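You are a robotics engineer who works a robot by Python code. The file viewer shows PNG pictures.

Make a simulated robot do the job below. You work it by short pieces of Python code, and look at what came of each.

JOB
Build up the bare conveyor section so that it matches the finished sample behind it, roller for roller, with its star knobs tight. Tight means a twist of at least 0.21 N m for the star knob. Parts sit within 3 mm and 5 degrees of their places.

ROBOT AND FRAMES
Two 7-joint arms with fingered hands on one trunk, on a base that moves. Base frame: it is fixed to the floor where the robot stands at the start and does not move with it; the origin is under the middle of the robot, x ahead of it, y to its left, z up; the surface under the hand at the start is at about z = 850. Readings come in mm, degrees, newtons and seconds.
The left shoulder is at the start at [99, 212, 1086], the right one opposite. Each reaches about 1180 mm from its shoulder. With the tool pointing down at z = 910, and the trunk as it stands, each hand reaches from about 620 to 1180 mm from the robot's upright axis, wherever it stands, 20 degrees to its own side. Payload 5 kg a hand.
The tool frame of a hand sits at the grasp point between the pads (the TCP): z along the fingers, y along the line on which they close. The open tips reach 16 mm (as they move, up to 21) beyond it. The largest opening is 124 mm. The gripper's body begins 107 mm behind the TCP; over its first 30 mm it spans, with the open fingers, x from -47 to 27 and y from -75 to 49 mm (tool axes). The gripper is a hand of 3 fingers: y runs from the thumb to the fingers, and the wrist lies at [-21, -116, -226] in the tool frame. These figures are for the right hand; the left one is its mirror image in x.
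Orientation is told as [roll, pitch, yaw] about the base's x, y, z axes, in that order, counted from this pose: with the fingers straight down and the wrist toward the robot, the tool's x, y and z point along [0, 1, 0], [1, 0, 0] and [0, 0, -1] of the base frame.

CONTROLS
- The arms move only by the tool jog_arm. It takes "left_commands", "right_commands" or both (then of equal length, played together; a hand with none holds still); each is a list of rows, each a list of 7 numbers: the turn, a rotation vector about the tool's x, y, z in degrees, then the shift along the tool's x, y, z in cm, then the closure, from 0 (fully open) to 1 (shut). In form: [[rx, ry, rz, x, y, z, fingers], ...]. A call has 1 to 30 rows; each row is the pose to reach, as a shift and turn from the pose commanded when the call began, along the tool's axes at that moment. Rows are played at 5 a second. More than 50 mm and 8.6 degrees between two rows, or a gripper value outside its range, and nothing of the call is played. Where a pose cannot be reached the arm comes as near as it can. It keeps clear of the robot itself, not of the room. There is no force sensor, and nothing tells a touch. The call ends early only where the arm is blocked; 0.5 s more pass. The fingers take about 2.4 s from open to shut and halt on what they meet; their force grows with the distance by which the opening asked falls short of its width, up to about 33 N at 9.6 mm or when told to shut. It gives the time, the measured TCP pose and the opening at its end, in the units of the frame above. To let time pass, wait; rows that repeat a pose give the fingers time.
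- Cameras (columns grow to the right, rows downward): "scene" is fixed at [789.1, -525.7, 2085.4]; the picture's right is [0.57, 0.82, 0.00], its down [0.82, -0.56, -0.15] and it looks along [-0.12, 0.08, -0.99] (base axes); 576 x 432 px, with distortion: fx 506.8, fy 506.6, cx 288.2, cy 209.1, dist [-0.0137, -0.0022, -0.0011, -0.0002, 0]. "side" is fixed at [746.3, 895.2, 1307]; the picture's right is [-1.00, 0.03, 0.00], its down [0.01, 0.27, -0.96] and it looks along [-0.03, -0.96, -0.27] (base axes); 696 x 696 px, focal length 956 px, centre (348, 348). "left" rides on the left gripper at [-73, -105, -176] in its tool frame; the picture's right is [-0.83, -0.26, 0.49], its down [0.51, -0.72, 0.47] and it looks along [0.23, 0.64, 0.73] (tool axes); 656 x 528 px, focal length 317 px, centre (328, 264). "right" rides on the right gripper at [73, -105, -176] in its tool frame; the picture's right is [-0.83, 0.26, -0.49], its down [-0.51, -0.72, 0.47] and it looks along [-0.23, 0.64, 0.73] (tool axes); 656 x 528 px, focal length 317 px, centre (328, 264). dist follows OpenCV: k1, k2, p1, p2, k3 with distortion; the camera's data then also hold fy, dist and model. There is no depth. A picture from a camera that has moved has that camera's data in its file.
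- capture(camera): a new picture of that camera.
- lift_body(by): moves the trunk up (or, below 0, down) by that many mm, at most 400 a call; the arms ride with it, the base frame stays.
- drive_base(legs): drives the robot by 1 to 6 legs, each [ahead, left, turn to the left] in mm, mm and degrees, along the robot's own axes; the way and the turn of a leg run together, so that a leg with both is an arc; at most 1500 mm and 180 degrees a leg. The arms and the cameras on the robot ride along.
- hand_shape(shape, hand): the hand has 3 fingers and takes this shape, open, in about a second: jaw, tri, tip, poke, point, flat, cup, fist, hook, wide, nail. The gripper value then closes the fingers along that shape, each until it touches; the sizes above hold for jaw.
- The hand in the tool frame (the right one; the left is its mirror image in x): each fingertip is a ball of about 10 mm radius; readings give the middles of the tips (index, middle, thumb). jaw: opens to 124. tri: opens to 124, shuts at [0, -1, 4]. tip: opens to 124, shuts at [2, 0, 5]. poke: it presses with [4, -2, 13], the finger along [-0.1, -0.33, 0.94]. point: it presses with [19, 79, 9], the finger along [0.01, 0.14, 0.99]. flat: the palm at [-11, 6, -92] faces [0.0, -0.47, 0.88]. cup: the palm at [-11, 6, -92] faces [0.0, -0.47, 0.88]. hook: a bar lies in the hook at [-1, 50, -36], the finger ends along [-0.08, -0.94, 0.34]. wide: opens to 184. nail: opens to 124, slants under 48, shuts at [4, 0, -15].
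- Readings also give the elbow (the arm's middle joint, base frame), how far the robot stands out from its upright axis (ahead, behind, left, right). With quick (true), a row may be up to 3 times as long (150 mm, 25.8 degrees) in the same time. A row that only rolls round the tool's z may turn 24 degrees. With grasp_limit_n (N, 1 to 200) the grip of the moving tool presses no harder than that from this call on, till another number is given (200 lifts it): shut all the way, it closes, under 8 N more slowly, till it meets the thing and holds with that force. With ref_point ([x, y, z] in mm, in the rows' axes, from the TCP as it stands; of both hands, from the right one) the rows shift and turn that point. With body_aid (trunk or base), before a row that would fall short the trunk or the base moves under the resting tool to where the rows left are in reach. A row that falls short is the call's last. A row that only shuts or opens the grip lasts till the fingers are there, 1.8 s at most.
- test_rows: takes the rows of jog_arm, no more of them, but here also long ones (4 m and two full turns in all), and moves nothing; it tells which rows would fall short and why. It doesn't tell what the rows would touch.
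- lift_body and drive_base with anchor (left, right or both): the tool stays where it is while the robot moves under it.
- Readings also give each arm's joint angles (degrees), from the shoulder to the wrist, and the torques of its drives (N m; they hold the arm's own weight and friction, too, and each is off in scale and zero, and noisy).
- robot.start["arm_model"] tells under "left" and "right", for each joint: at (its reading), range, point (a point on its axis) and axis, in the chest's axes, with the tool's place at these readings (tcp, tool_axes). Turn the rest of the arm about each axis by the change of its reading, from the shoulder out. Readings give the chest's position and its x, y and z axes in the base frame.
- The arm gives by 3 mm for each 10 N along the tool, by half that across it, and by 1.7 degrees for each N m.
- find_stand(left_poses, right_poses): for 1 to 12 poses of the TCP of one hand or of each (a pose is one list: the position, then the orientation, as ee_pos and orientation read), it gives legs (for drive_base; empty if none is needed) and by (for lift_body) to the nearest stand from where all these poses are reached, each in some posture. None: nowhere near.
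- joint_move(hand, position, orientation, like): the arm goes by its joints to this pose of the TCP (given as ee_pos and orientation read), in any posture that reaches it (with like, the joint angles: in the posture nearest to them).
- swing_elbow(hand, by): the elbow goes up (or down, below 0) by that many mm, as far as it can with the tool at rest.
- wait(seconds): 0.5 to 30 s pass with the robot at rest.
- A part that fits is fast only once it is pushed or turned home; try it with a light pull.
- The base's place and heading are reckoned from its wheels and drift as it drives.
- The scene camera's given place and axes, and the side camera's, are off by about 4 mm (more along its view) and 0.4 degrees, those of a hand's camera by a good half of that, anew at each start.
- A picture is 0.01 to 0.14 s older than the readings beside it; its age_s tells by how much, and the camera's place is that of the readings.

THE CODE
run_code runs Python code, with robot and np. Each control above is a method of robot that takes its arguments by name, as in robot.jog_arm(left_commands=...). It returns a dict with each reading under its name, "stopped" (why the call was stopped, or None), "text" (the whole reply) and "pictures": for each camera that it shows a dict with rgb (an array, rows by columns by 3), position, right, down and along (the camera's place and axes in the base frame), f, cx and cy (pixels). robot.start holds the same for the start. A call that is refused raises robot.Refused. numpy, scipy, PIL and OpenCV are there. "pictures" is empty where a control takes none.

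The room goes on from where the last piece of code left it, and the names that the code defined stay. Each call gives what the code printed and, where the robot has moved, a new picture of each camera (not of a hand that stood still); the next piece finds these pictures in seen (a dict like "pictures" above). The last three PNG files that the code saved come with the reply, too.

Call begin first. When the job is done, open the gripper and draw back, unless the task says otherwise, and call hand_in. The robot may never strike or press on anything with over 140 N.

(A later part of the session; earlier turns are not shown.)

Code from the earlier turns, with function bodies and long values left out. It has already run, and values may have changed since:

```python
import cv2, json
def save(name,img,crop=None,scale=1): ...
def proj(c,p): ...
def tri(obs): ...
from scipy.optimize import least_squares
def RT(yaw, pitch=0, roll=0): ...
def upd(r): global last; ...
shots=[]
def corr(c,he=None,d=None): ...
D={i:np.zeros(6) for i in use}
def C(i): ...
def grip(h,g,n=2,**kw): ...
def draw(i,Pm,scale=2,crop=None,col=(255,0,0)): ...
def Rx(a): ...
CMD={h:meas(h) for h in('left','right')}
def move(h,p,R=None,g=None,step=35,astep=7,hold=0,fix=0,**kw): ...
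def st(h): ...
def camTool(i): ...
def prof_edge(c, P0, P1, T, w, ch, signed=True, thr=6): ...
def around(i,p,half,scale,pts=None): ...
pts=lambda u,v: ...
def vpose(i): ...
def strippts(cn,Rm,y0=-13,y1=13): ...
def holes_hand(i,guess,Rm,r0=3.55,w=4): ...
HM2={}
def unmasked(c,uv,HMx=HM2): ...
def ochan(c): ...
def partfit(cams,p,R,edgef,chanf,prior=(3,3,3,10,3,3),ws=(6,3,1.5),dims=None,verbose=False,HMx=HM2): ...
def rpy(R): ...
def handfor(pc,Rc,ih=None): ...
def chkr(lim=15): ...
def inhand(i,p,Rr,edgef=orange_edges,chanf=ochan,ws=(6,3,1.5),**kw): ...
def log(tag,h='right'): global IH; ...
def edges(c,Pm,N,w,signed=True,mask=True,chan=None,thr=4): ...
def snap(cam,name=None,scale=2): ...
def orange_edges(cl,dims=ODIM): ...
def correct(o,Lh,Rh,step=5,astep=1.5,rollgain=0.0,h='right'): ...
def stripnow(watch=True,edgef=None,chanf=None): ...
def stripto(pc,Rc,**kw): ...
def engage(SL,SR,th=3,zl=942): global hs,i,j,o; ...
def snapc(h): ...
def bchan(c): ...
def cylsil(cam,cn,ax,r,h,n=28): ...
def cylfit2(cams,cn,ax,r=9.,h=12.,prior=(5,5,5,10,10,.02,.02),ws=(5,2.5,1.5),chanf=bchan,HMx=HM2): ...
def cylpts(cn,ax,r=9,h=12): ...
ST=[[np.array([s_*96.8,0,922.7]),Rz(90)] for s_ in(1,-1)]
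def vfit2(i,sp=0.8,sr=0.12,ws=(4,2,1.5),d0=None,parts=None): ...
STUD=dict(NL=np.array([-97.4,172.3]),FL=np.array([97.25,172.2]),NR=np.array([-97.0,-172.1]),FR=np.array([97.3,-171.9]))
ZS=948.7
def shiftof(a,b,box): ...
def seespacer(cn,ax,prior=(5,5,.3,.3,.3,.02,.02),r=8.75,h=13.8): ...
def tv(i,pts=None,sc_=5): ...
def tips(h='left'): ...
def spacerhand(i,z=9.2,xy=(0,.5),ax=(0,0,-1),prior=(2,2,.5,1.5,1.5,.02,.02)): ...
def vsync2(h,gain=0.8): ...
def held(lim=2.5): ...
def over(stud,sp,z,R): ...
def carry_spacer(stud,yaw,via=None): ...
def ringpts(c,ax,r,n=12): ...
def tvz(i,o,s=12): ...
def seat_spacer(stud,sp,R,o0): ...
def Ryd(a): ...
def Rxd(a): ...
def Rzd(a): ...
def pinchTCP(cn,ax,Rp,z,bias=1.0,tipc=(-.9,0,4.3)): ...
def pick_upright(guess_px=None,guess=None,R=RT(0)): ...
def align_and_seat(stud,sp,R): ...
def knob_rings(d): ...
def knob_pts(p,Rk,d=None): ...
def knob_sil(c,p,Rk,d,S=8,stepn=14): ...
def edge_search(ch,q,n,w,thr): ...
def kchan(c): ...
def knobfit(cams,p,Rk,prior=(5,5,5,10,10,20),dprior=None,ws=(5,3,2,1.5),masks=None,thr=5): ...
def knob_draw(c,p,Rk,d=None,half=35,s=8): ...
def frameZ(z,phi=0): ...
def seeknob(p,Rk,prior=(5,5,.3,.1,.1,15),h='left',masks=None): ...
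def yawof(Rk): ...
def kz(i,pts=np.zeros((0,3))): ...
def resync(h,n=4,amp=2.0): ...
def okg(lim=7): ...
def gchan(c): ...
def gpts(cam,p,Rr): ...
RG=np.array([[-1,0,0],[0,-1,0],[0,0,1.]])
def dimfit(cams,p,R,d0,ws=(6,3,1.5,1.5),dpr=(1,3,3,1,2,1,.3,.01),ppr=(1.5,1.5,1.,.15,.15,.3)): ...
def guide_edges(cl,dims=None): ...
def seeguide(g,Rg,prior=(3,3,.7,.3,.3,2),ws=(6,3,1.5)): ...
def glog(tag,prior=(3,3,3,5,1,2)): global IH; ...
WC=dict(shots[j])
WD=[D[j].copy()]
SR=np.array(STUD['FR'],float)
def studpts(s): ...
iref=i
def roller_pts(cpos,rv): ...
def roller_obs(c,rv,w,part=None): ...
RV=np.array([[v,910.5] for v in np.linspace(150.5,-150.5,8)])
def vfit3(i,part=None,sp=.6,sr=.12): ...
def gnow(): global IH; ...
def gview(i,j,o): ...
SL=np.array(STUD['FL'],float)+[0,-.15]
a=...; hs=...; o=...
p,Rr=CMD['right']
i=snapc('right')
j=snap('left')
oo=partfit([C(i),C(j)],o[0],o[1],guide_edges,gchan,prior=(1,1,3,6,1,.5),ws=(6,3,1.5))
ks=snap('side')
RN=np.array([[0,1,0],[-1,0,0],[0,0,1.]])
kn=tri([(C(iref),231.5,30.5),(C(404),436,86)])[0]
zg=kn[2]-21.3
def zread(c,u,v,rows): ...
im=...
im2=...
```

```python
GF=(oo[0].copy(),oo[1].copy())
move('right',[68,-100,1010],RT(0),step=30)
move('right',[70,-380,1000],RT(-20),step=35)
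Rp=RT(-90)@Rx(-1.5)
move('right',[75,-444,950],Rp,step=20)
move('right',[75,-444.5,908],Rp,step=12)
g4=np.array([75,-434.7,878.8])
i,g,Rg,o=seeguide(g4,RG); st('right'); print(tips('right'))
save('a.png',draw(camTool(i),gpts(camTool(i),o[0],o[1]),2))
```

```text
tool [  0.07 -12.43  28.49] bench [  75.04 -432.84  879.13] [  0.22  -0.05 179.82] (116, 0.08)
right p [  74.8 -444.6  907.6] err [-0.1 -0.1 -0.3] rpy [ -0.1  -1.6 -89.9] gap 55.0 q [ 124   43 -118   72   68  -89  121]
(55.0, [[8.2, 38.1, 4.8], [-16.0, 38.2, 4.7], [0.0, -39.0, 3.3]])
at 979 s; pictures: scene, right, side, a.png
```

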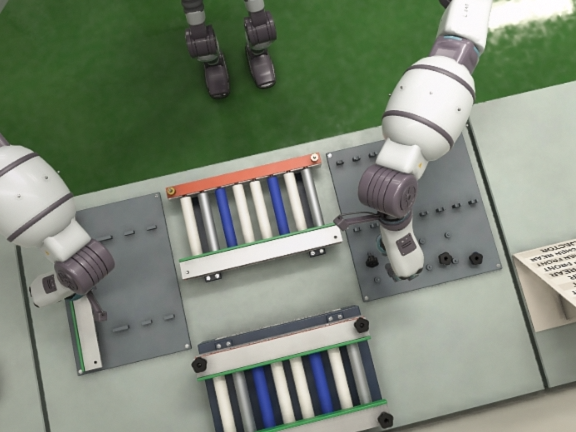

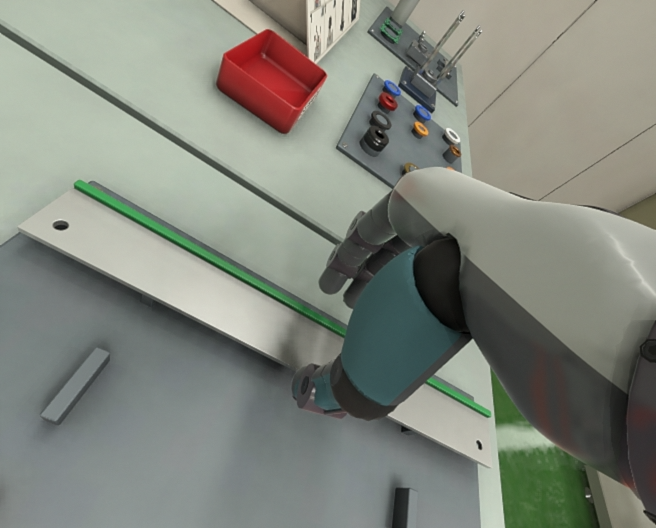

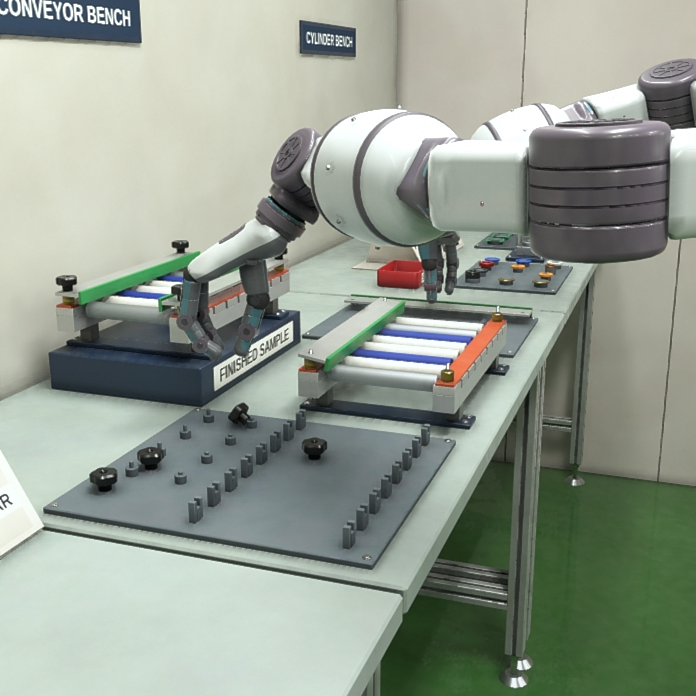

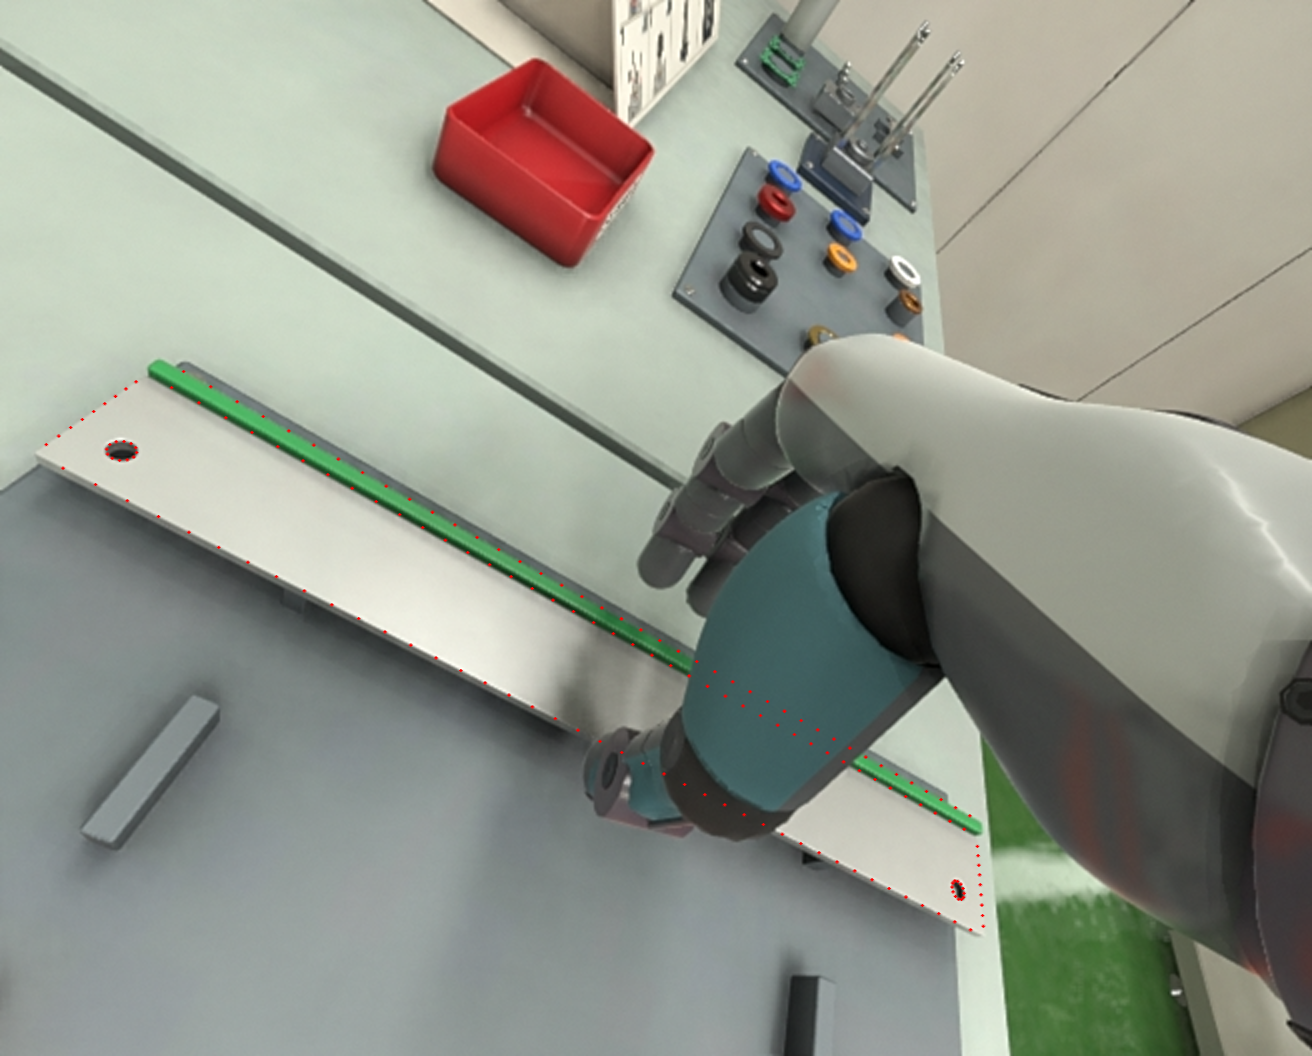

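```python
tp=np.array([g[0]+.5,-433.5-10-.4,879.6]); Rp=RT(-90.15)@Rx(-1.5)
move('right',tp+[0,0,10],Rp,step=8,gain=0)
move('right',tp,Rp,step=5,gain=0); st('right')
i,g_,Rg_,o=seeguide(g,Rg); IH=[o[0],o[1]]
grip('right',1.0,5,grasp_limit_n=18); print(tips('right'))
i,o=glog('closed')
move('right',tp+[0,0,5],Rp,step=2.5,gain=0); i,o=glog('lift')
upd(robot.wait(seconds=1.5)); i,o=glog('wait'); print(tips('right'))
save('a.png',draw(camTool(i),gpts(camTool(i),o[0],o[1]),2))
```

```text
right p [  76.  -443.3  879.6] err [0.4 0.6 0. ] rpy [  0.   -1.5 -90. ] gap 55.0 q [ 121   42 -118   70   68  -87  122]
tool [ -1.22 -11.26  -0.37] bench [  74.35 -432.63  879.68] [ -0.    -0.38 179.5 ] (108, 0.06)
(41.8, [[8.4, 29.7, 3.4], [-15.4, 29.5, 4.5], [-0.2, -31.3, 3.1]])
closed 982.4 [ -1.28 -11.41  -1.33] tilt(roll,pitch) [-0.15  0.36] yaw in hand 0.3 (112, 0.07) gap 41.8
lift 983.3 [ -0.68 -10.72   0.12] tilt(roll,pitch) [ 0.06 -0.09] yaw in hand 0.28 (117, 0.19) gap 41.7
wait 984.8 [ -0.66 -10.74   0.09] tilt(roll,pitch) [ 0.07 -0.11] yaw in hand 0.28 (117, 0.2) gap 41.7
(41.7, [[8.4, 29.7, 3.4], [-15.4, 29.5, 4.5], [-0.2, -31.3, 3.1]])
at 985 s; pictures: scene, right, side, a.png
```

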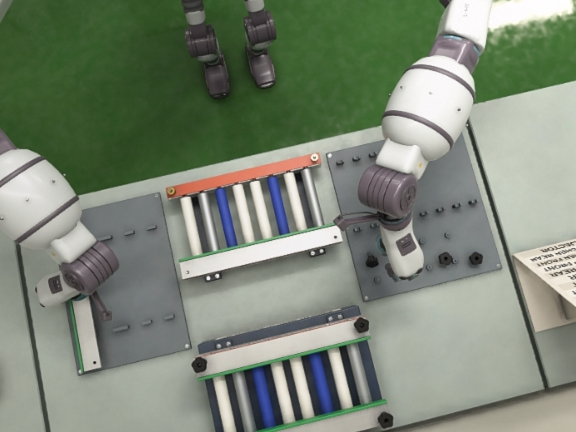

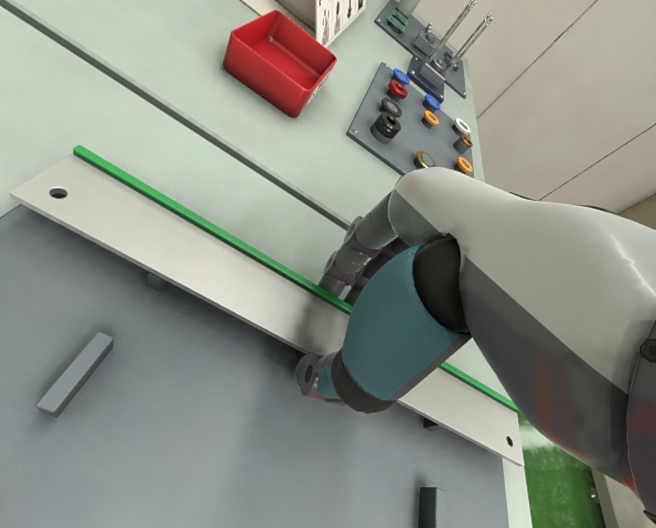

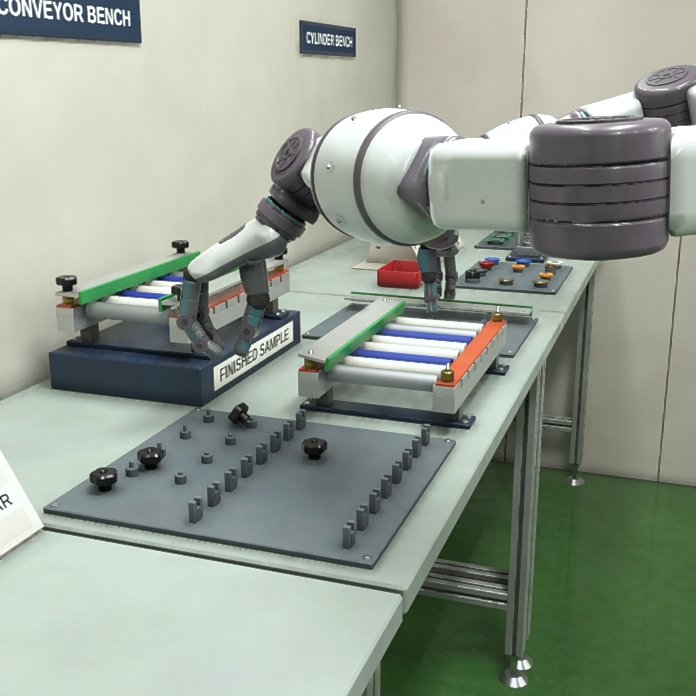

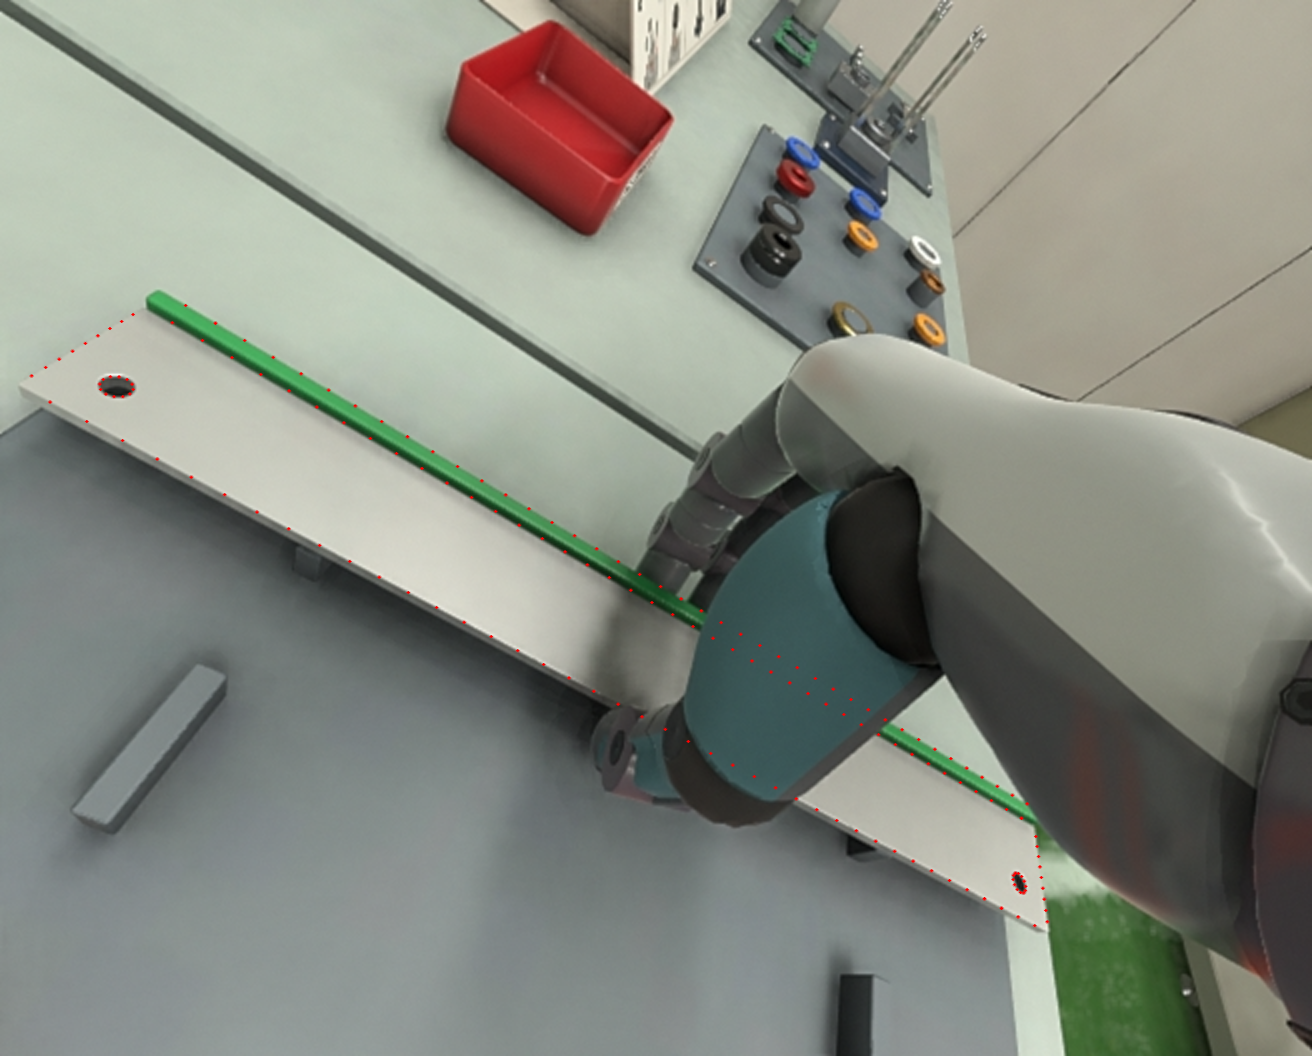

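```python
move('right',[72,-430,910],Rp,step=6); i,o=glog('up'); chkr(36)
move('left',[150,290,1010],RT(20),step=20)
move('left',[-97.4+74,276,1010],RT(20),step=35); move('left',[-97.4+74,276,975],RT(20),step=12)
j=vsync2('left'); WC=dict(shots[j]); WD=[D[j].copy()]
SL=np.array(STUD['NL'],float); SR=np.array(STUD['NR'],float)
save('a.png',around(j,np.array([*SL,ZS]),30,10,studpts(SL)))
for yw,pp in [(-68,(62,-410)),(-45,(50,-395)),(-22,(40,-395)),(0,(30,-395))]:
    move('right',[*pp,912],RT(yw)@Rx(-1.5),step=8,astep=2); i,o=glog(f'yaw{yw}'); chkr(36)
    assert abs((CMD['right'][1]@o[1])[2,0])<0.04
```

```text
up 986.5 [ -0.16 -10.69   0.57] tilt(roll,pitch) [0.54 0.27] yaw in hand 0.7 (114, 0.22) gap 41.1
gap 41.1; vis-cmd [-0.6  -0.41  0.06] [0.01 0.04 0.06] 20
yaw-68 994.1 [ -0.12 -10.87   0.42] tilt(roll,pitch) [0.82 0.17] yaw in hand 0.79 (117, 0.08) gap 41.1
gap 41.1; yaw-45 997.0 [ -0.72 -10.86   0.21] tilt(roll,pitch) [ 0.24 -0.41] yaw in hand 0.36 (116, 0.09) gap 41.1
gap 41.1; yaw-22 999.8 [ -1.15 -10.88   0.11] tilt(roll,pitch) [ 0.02 -0.72] yaw in hand 0.34 (112, 0.12) gap 40.9
gap 40.9; yaw0 1002.7 [ -1.16 -10.92   0.  ] tilt(roll,pitch) [-0.01 -0.67] yaw in hand 0.39 (116, 0.11) gap 40.9
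gap 40.9;
at 1003 s; pictures: scene, right, left, side, a.png
```

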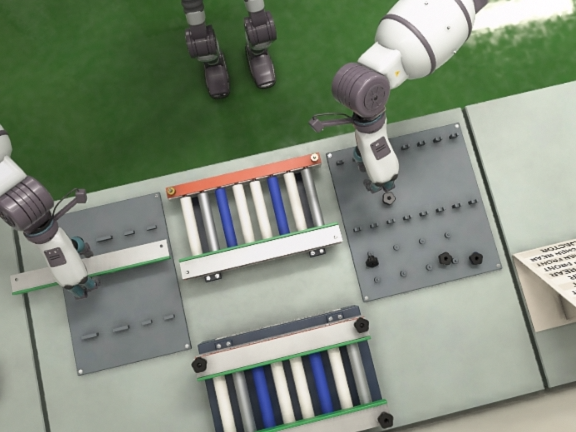

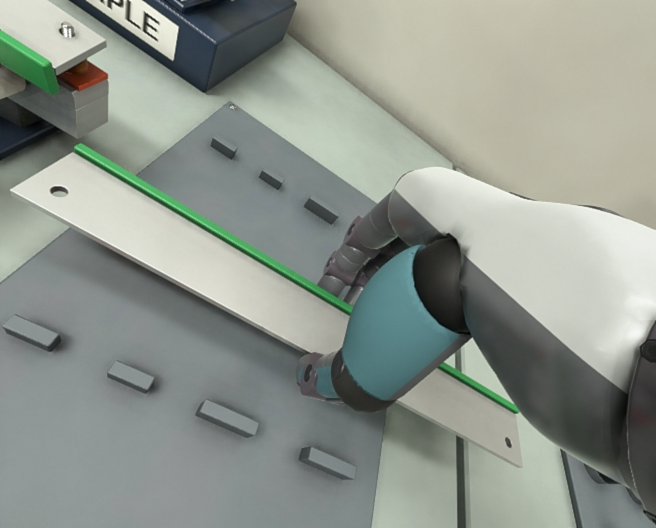

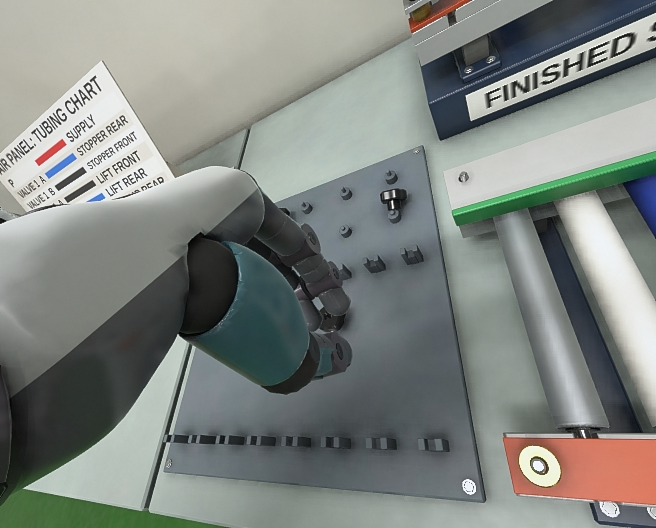

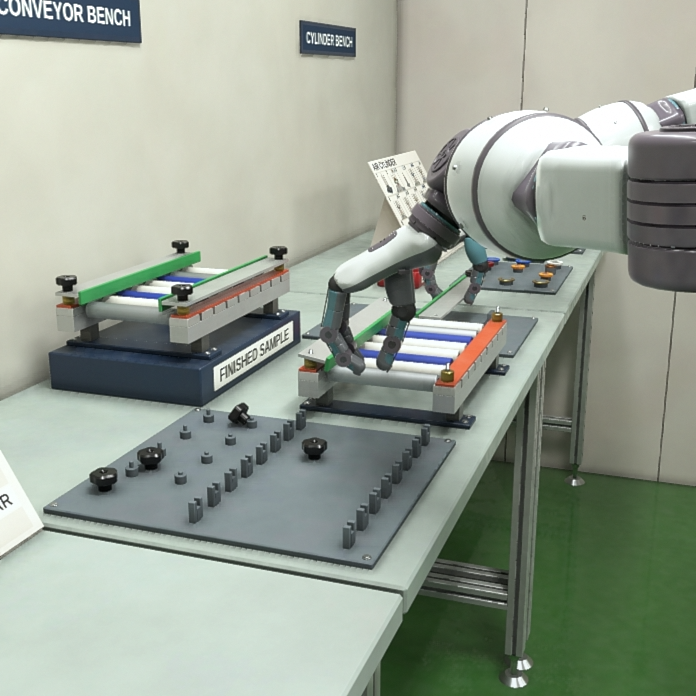

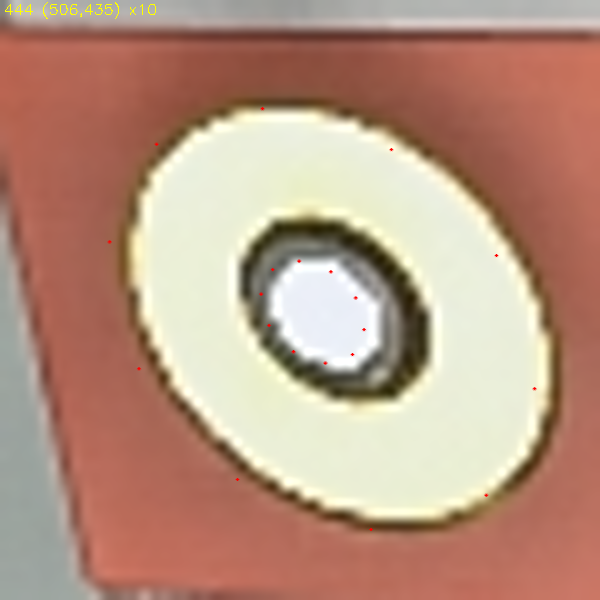

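```python
SL=np.array([-97.45,171.75]); SR=np.array([-97.0,-172.3])
Rp=RT(0)@Rx(-1.5)
move('right',[20,-400,982],Rp,step=10); i,o=glog('up'); chkr(36)
move('right',[-30,-200,982],Rp,step=14); i,o=glog('mid'); chkr(36)
move('right',[-58,0,978],Rp,step=14); i,o=glog('there'); chkr(36)
ST0=list(ST); ST[:]=[ST0[1]]
i=vsync2('right'); iref=i
def roller_pts(cpos,rv):
    P=[];N=[];K=[]
    for k,(v,z) in enumerate(rv):
        d=np.array([cpos[1]-v,cpos[2]-z]); L=np.linalg.norm(d); a0=np.arctan2(d[1],d[0]); b=np.arccos(12.5/L)
        for s_ in(1,-1):
            n=np.array([0,np.cos(a0+s_*b),np.sin(a0+s_*b)])
            for u in np.arange(-63,57,7.): P.append(np.array([u,v,z])+12.5*n); N.append(n); K.append(2*k+(s_>0))
    return np.array(P),np.array(N),np.array(K)
p,Rr=vpose(i); c=C(i); P,q,n,K=roller_obs(c,RV,2.5,(p+Rr@IH[0],Rr@IH[1])); e=((proj(c,P)-q)*n).sum(1)
ROFF=np.array([np.median(e[K==k]) if (K==k).sum()>4 else np.nan for k in range(16)]); print(np.round(ROFF,2),np.bincount(K,minlength=16), np.nanmedian(np.abs(e-ROFF[K])))
Ept=np.vstack([pp+orange_edges(Rr.T@(C(i)['position']-pp))[:,:3]@Rr.T for pp,Rr in ST]+[studpts(STUD[k]) for k in STUD]+[P])
save('a.png',draw(i,Ept,2))
```

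```text
up 1004.7 [ -0.98 -10.94  -0.06] tilt(roll,pitch) [-0.09 -0.59] yaw in hand 0.43 (125, 0.11) gap 40.9
gap 40.9; mid 1008.4 [ -1.42 -11.32   0.02] tilt(roll,pitch) [ 0.49 -0.27] yaw in hand 0.48 (114, 0.08) gap 41.2
gap 41.2; there 1011.8 [ -0.97 -11.26   0.15] tilt(roll,pitch) [0.64 0.01] yaw in hand 0.54 (123, 0.08) gap 41.2
gap 41.2; vis-cmd [-1.14 -0.02 -0.2 ] [-0.05 -0.05  0.27] 78
[-1.81   nan -0.34   nan   nan   nan   nan  2.02   nan   nan   nan   nan   nan   nan   nan   nan] [5 4 5 4 4 4 4 5 0 0 0 0 0 0 1 0] 0.027793304745729053
at 1012 s; pictures: scene, right, side, a.png
```

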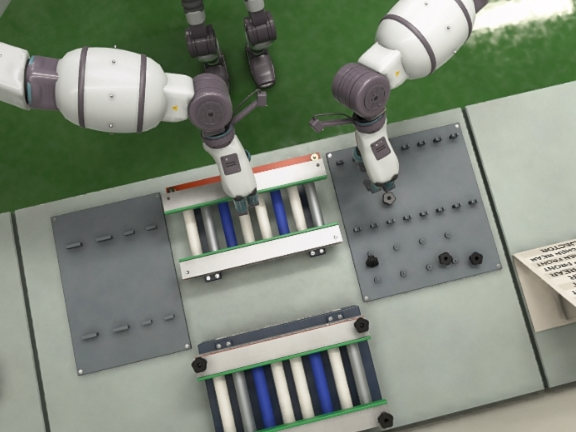

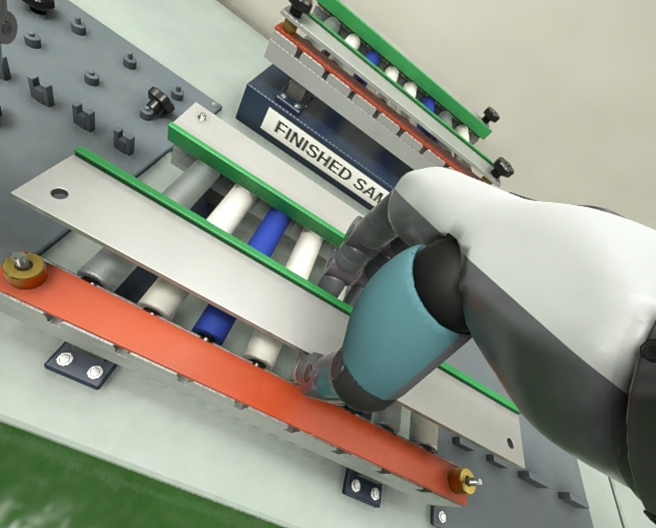

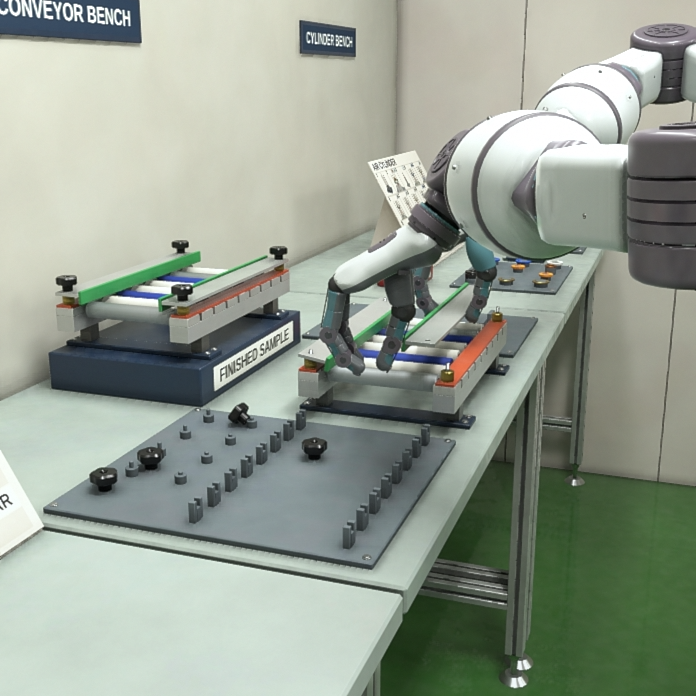

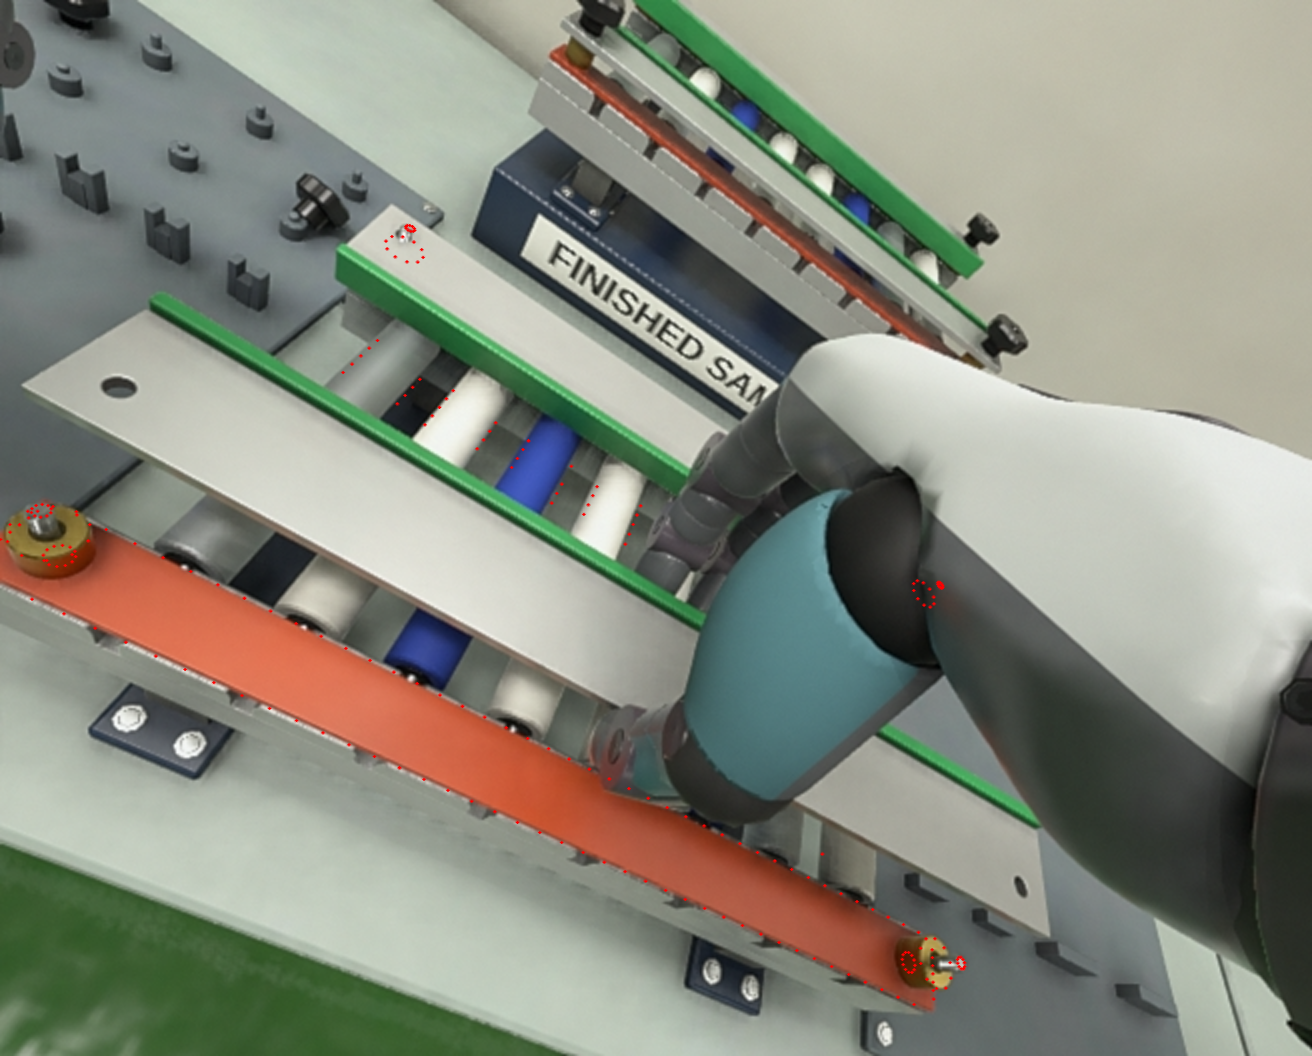

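```python
def vfit3(i,part=None,sp=.6,sr=.15):
    d0=D[i].copy(); d=d0.copy(); ch=ochan(shots[i])[0]; pp,Rr=ST0[1]
    for w in (3,1.5):
        c=corr(shots[i],d=d); E=orange_edges(Rr.T@(c['position']-pp)); e=E[E[:,9]==0]; P0=pp+e[:,:3]@Rr.T
        ok,q,n=prof_edge(c,P0,P0+e[:,3:6]@Rr.T*.3,e[:,6:9]@Rr.T,w,ch,True,thr=10); ok&=unmasked(c,q,HM2)&(P0[:,0]<-100)
        box=np.array([[x,y,z] for x in(-188,188) for y in(-15,35) for z in(4,-5)])@part[1].T+part[0]; hull=cv2.convexHull(proj(c,box).astype(np.float32))
        ok&=np.array([cv2.pointPolygonTest(hull,(float(a),float(b)),False)<0 for a,b in q]); P,q,n=P0[ok],q[ok],n[ok]
        def f(d):
            e=((proj(corr(shots[i],d=d),P)-q)*n).sum(1)/.35
            return np.r_[np.sign(e)*np.sqrt(np.log1p(e*e))*.5,(d-d0)[:3]/sp,(d-d0)[3:]/sr]
        d=least_squares(f,d).x
    D[i]=d; return d-d0,len(P)
p,Rr=CMD['right']; o=(p+Rr@IH[0],Rr@IH[1])
correct(o,[*SL,974],[*SR,978],step=10)
i,j,o,hs=gnow()
correct(o,[*SL,957],[*SR,969],step=5)
i,j,o,hs=gnow(); save('a.png',gview(i,j,o))
```

```text
L [-95.36 170.96 973.69] R [ -96.23 -173.03  976.79] | eL [ 2.09 -0.79] eR [ 0.77 -0.73] | watcher-right [ 1.26 -0.55 -0.16] roll 0.6 inhand [ -0.94 -11.25   0.15] (34, 0.37) 40 gap 41.2
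L [-98.57 171.73 957.6 ] R [ -96.4  -172.06  969.18] | eL [-1.12 -0.02] eR [0.6  0.24] | watcher-right [ 0.9  -0.37  0.02] roll 0.6 inhand [ -0.99 -11.26   0.15] (32, 0.25) 39 gap 41.2
at 1014 s; pictures: scene, right, side, a.png
```

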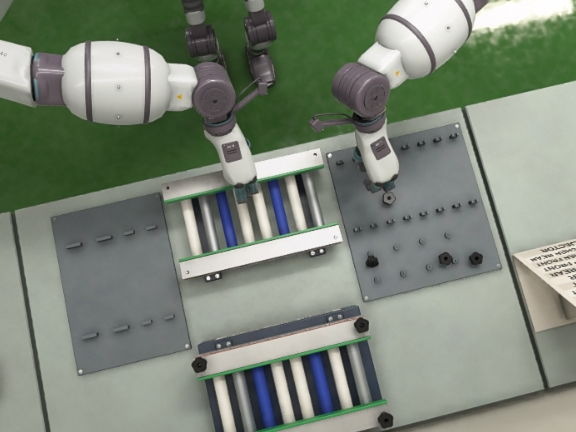

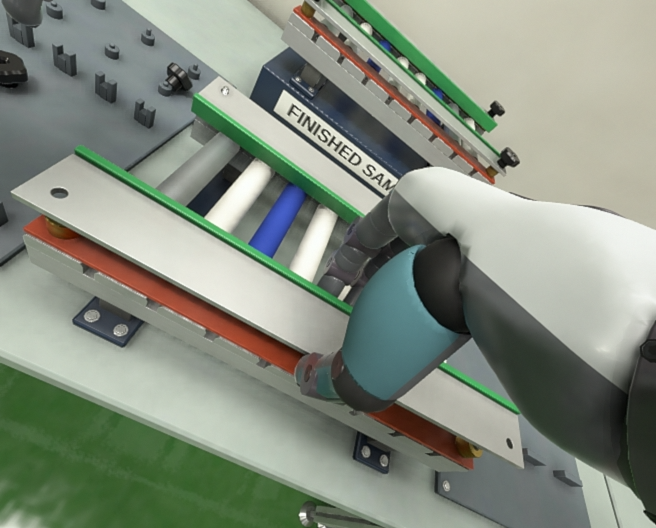

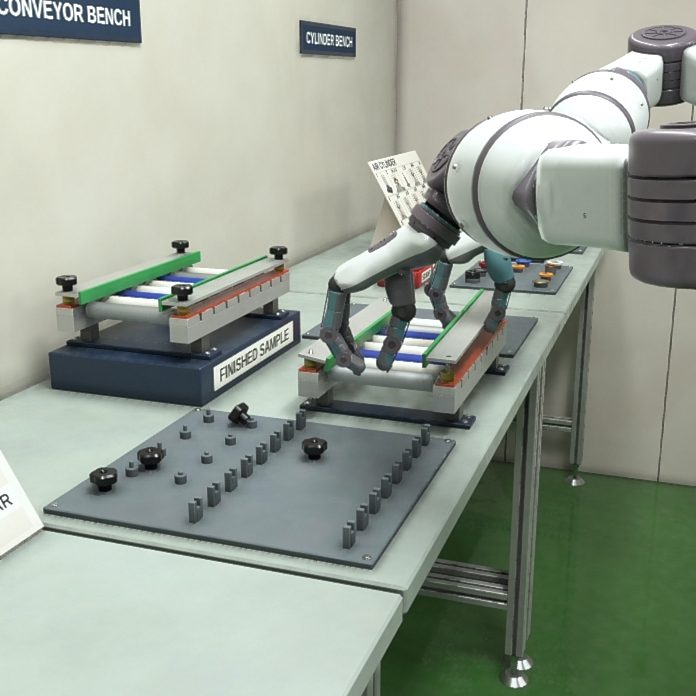

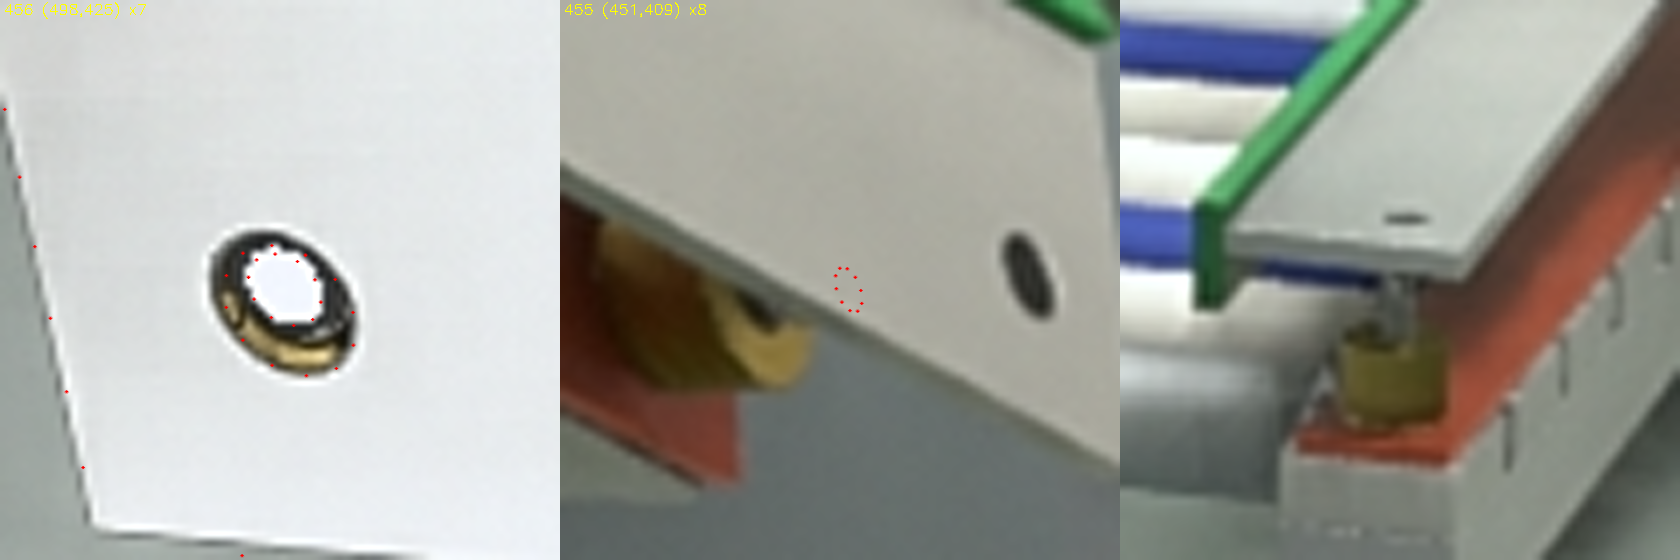

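```python
SL=np.array([-97.65,171.7]); SR=np.array([-97.0,-172.3])
correct(o,[*SL,955],[*SR,968],step=3); i,j,o,hs=gnow(); a=gview(i,j,o)
if np.linalg.norm(hs[0][:2]-SL)>0.9:
    correct(o,[*SL,954.5],[*SR,967],step=3); i,j,o,hs=gnow(); a=gview(i,j,o)
assert np.linalg.norm(hs[0][:2]-SL)<1.1
correct(o,[*SL,947],[*SR,961],step=3); i,j,o,hs=gnow(); b=gview(i,j,o)
assert hs[0][2]<950
correct(o,[*SL,945.5],[*SR,955.5],step=3,astep=.6); i,j,o,hs=gnow(); c_=gview(i,j,o)
save('a.png',np.vstack([a,b,c_]))
```

```text
L [-96.76 171.52 953.53] R [ -97.52 -172.13  969.12] | eL [ 0.89 -0.18] eR [-0.52  0.17] | watcher-right [ 1.03 -0.3   0.01] roll 0.6 inhand [ -1.06 -11.29   0.11] (30, 0.26) 38 gap 41.2
L [-97.75 171.8  955.69] R [ -95.77 -172.03  966.4 ] | eL [-0.1  0.1] eR [1.23 0.27] | watcher-right [ 1.   -0.37  0.03] roll 0.7 inhand [ -0.87 -11.24   0.21] (32, 0.24) 39 gap 41.2
L [-97.34 171.85 947.43] R [ -98.27 -171.9   960.7 ] | eL [0.31 0.15] eR [-1.27  0.4 ] | watcher-right [ 0.8  -1.06  0.07] roll 0.6 inhand [ -0.76 -11.22   0.24] (34, 0.3) 35 gap 41.2
L [-98.62 171.42 944.97] R [ -96.48 -172.36  956.96] | eL [-0.97 -0.28] eR [ 0.52 -0.06] | watcher-right [ 0.84 -1.13  0.05] roll 0.7 inhand [ -0.9  -11.25   0.2 ] (31, 0.26) 35 gap 41.2
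at 1016 s; pictures: scene, right, side, a.png
```

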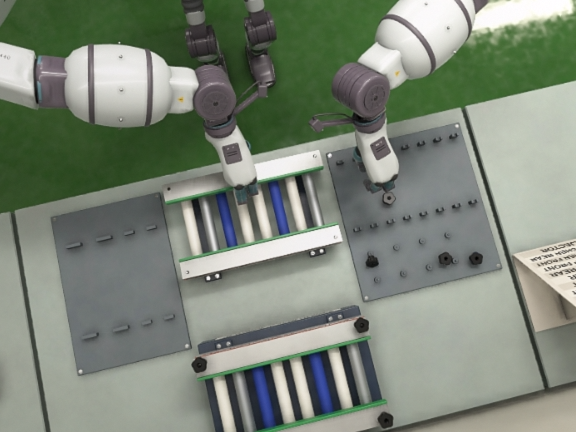

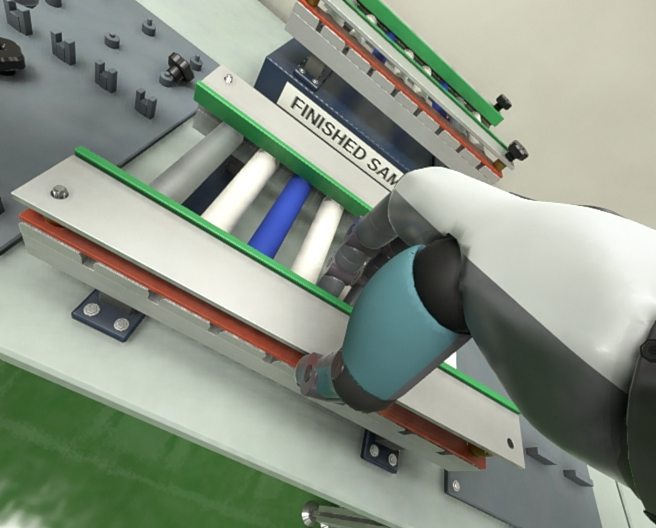

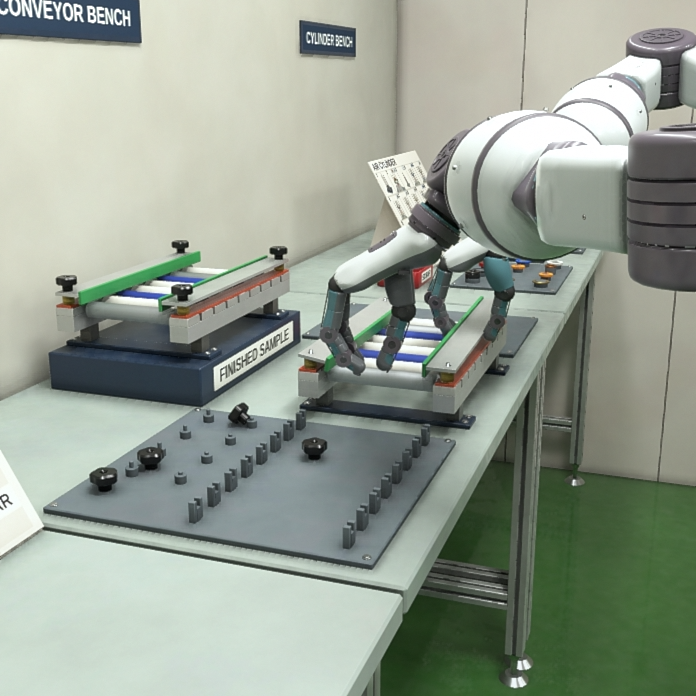

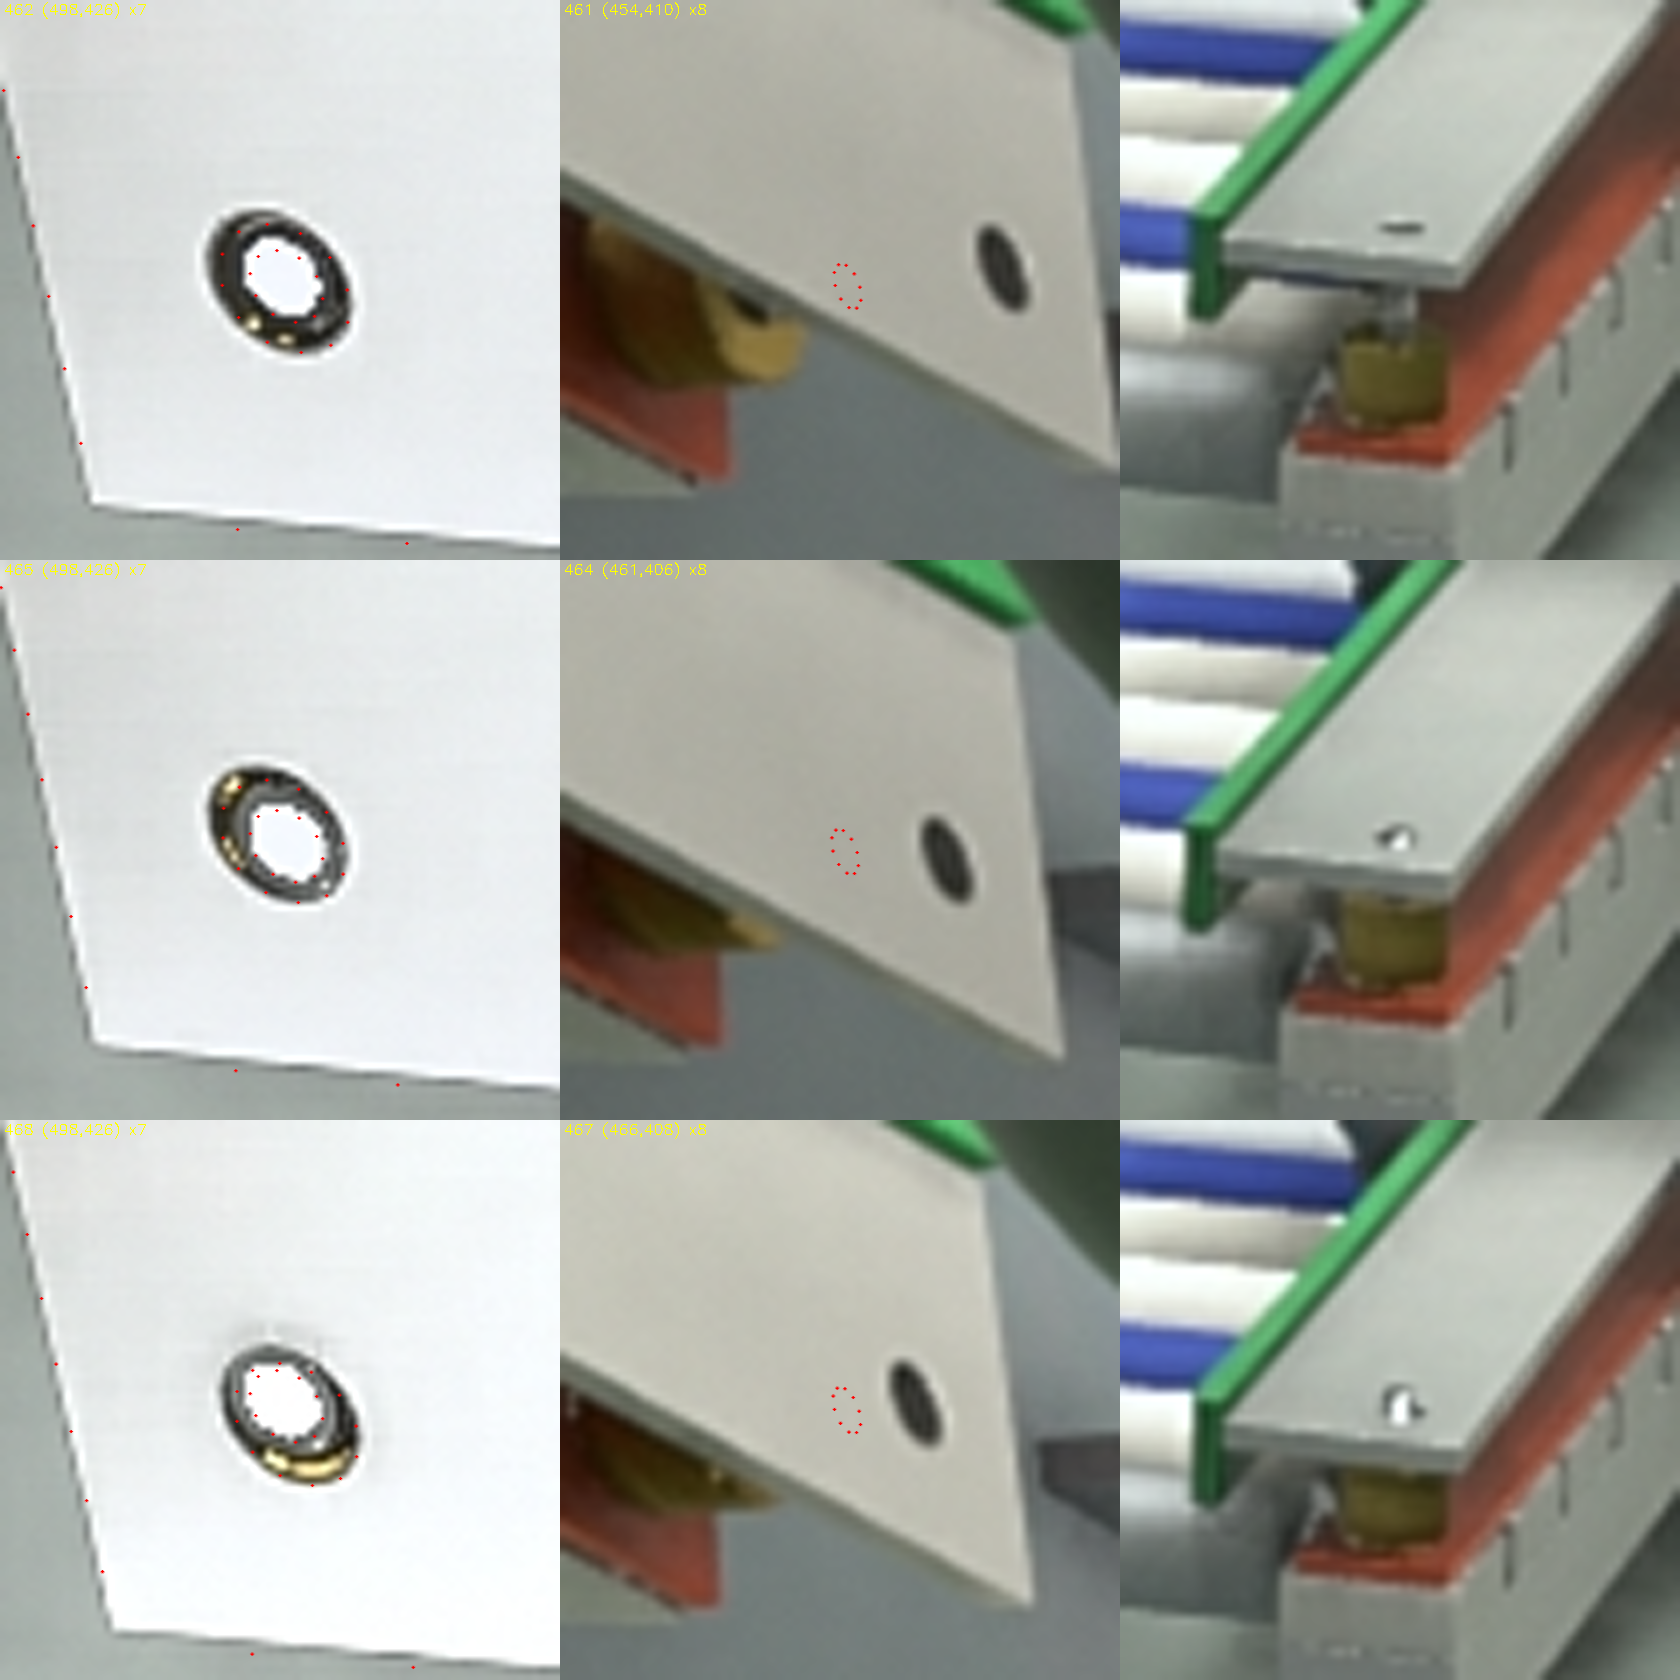

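```python
def soft(hs,k=.35): return hs[0][:2]+k*(SL-hs[0][:2]),hs[1][:2]+k*(SR-hs[1][:2])
a_,b_=soft(hs); correct(o,[*a_,944.5],[*b_,947.5],step=3,astep=.6); i,j,o,hs=gnow(); a=gview(i,j,o)
if hs[1][2]<950.5:
    a_,b_=soft(hs); correct(o,[*a_,942.5],[*b_,942.5],step=2.5,astep=.6); i,j,o,hs=gnow(); a=np.vstack([a,gview(i,j,o)])
save('a.png',a)
```

```text
L [-98.53 171.11 944.01] R [ -96.27 -172.86  947.56] | eL [-0.88 -0.59] eR [ 0.73 -0.56] | watcher-right [ 1.05 -1.24 -0.  ] roll 0.5 inhand [ -0.85 -11.25   0.2 ] (31, 0.29) 35 gap 41.2
L [-98.25 171.52 942.3 ] R [ -96.31 -172.48  942.96] | eL [-0.6  -0.18] eR [ 0.69 -0.18] | watcher-right [ 0.88 -1.23 -0.01] roll 0.3 inhand [ -0.73 -11.17  -0.01] (32, 0.26) 33 gap 41.2
at 1018 s; pictures: scene, right, side, a.png
```

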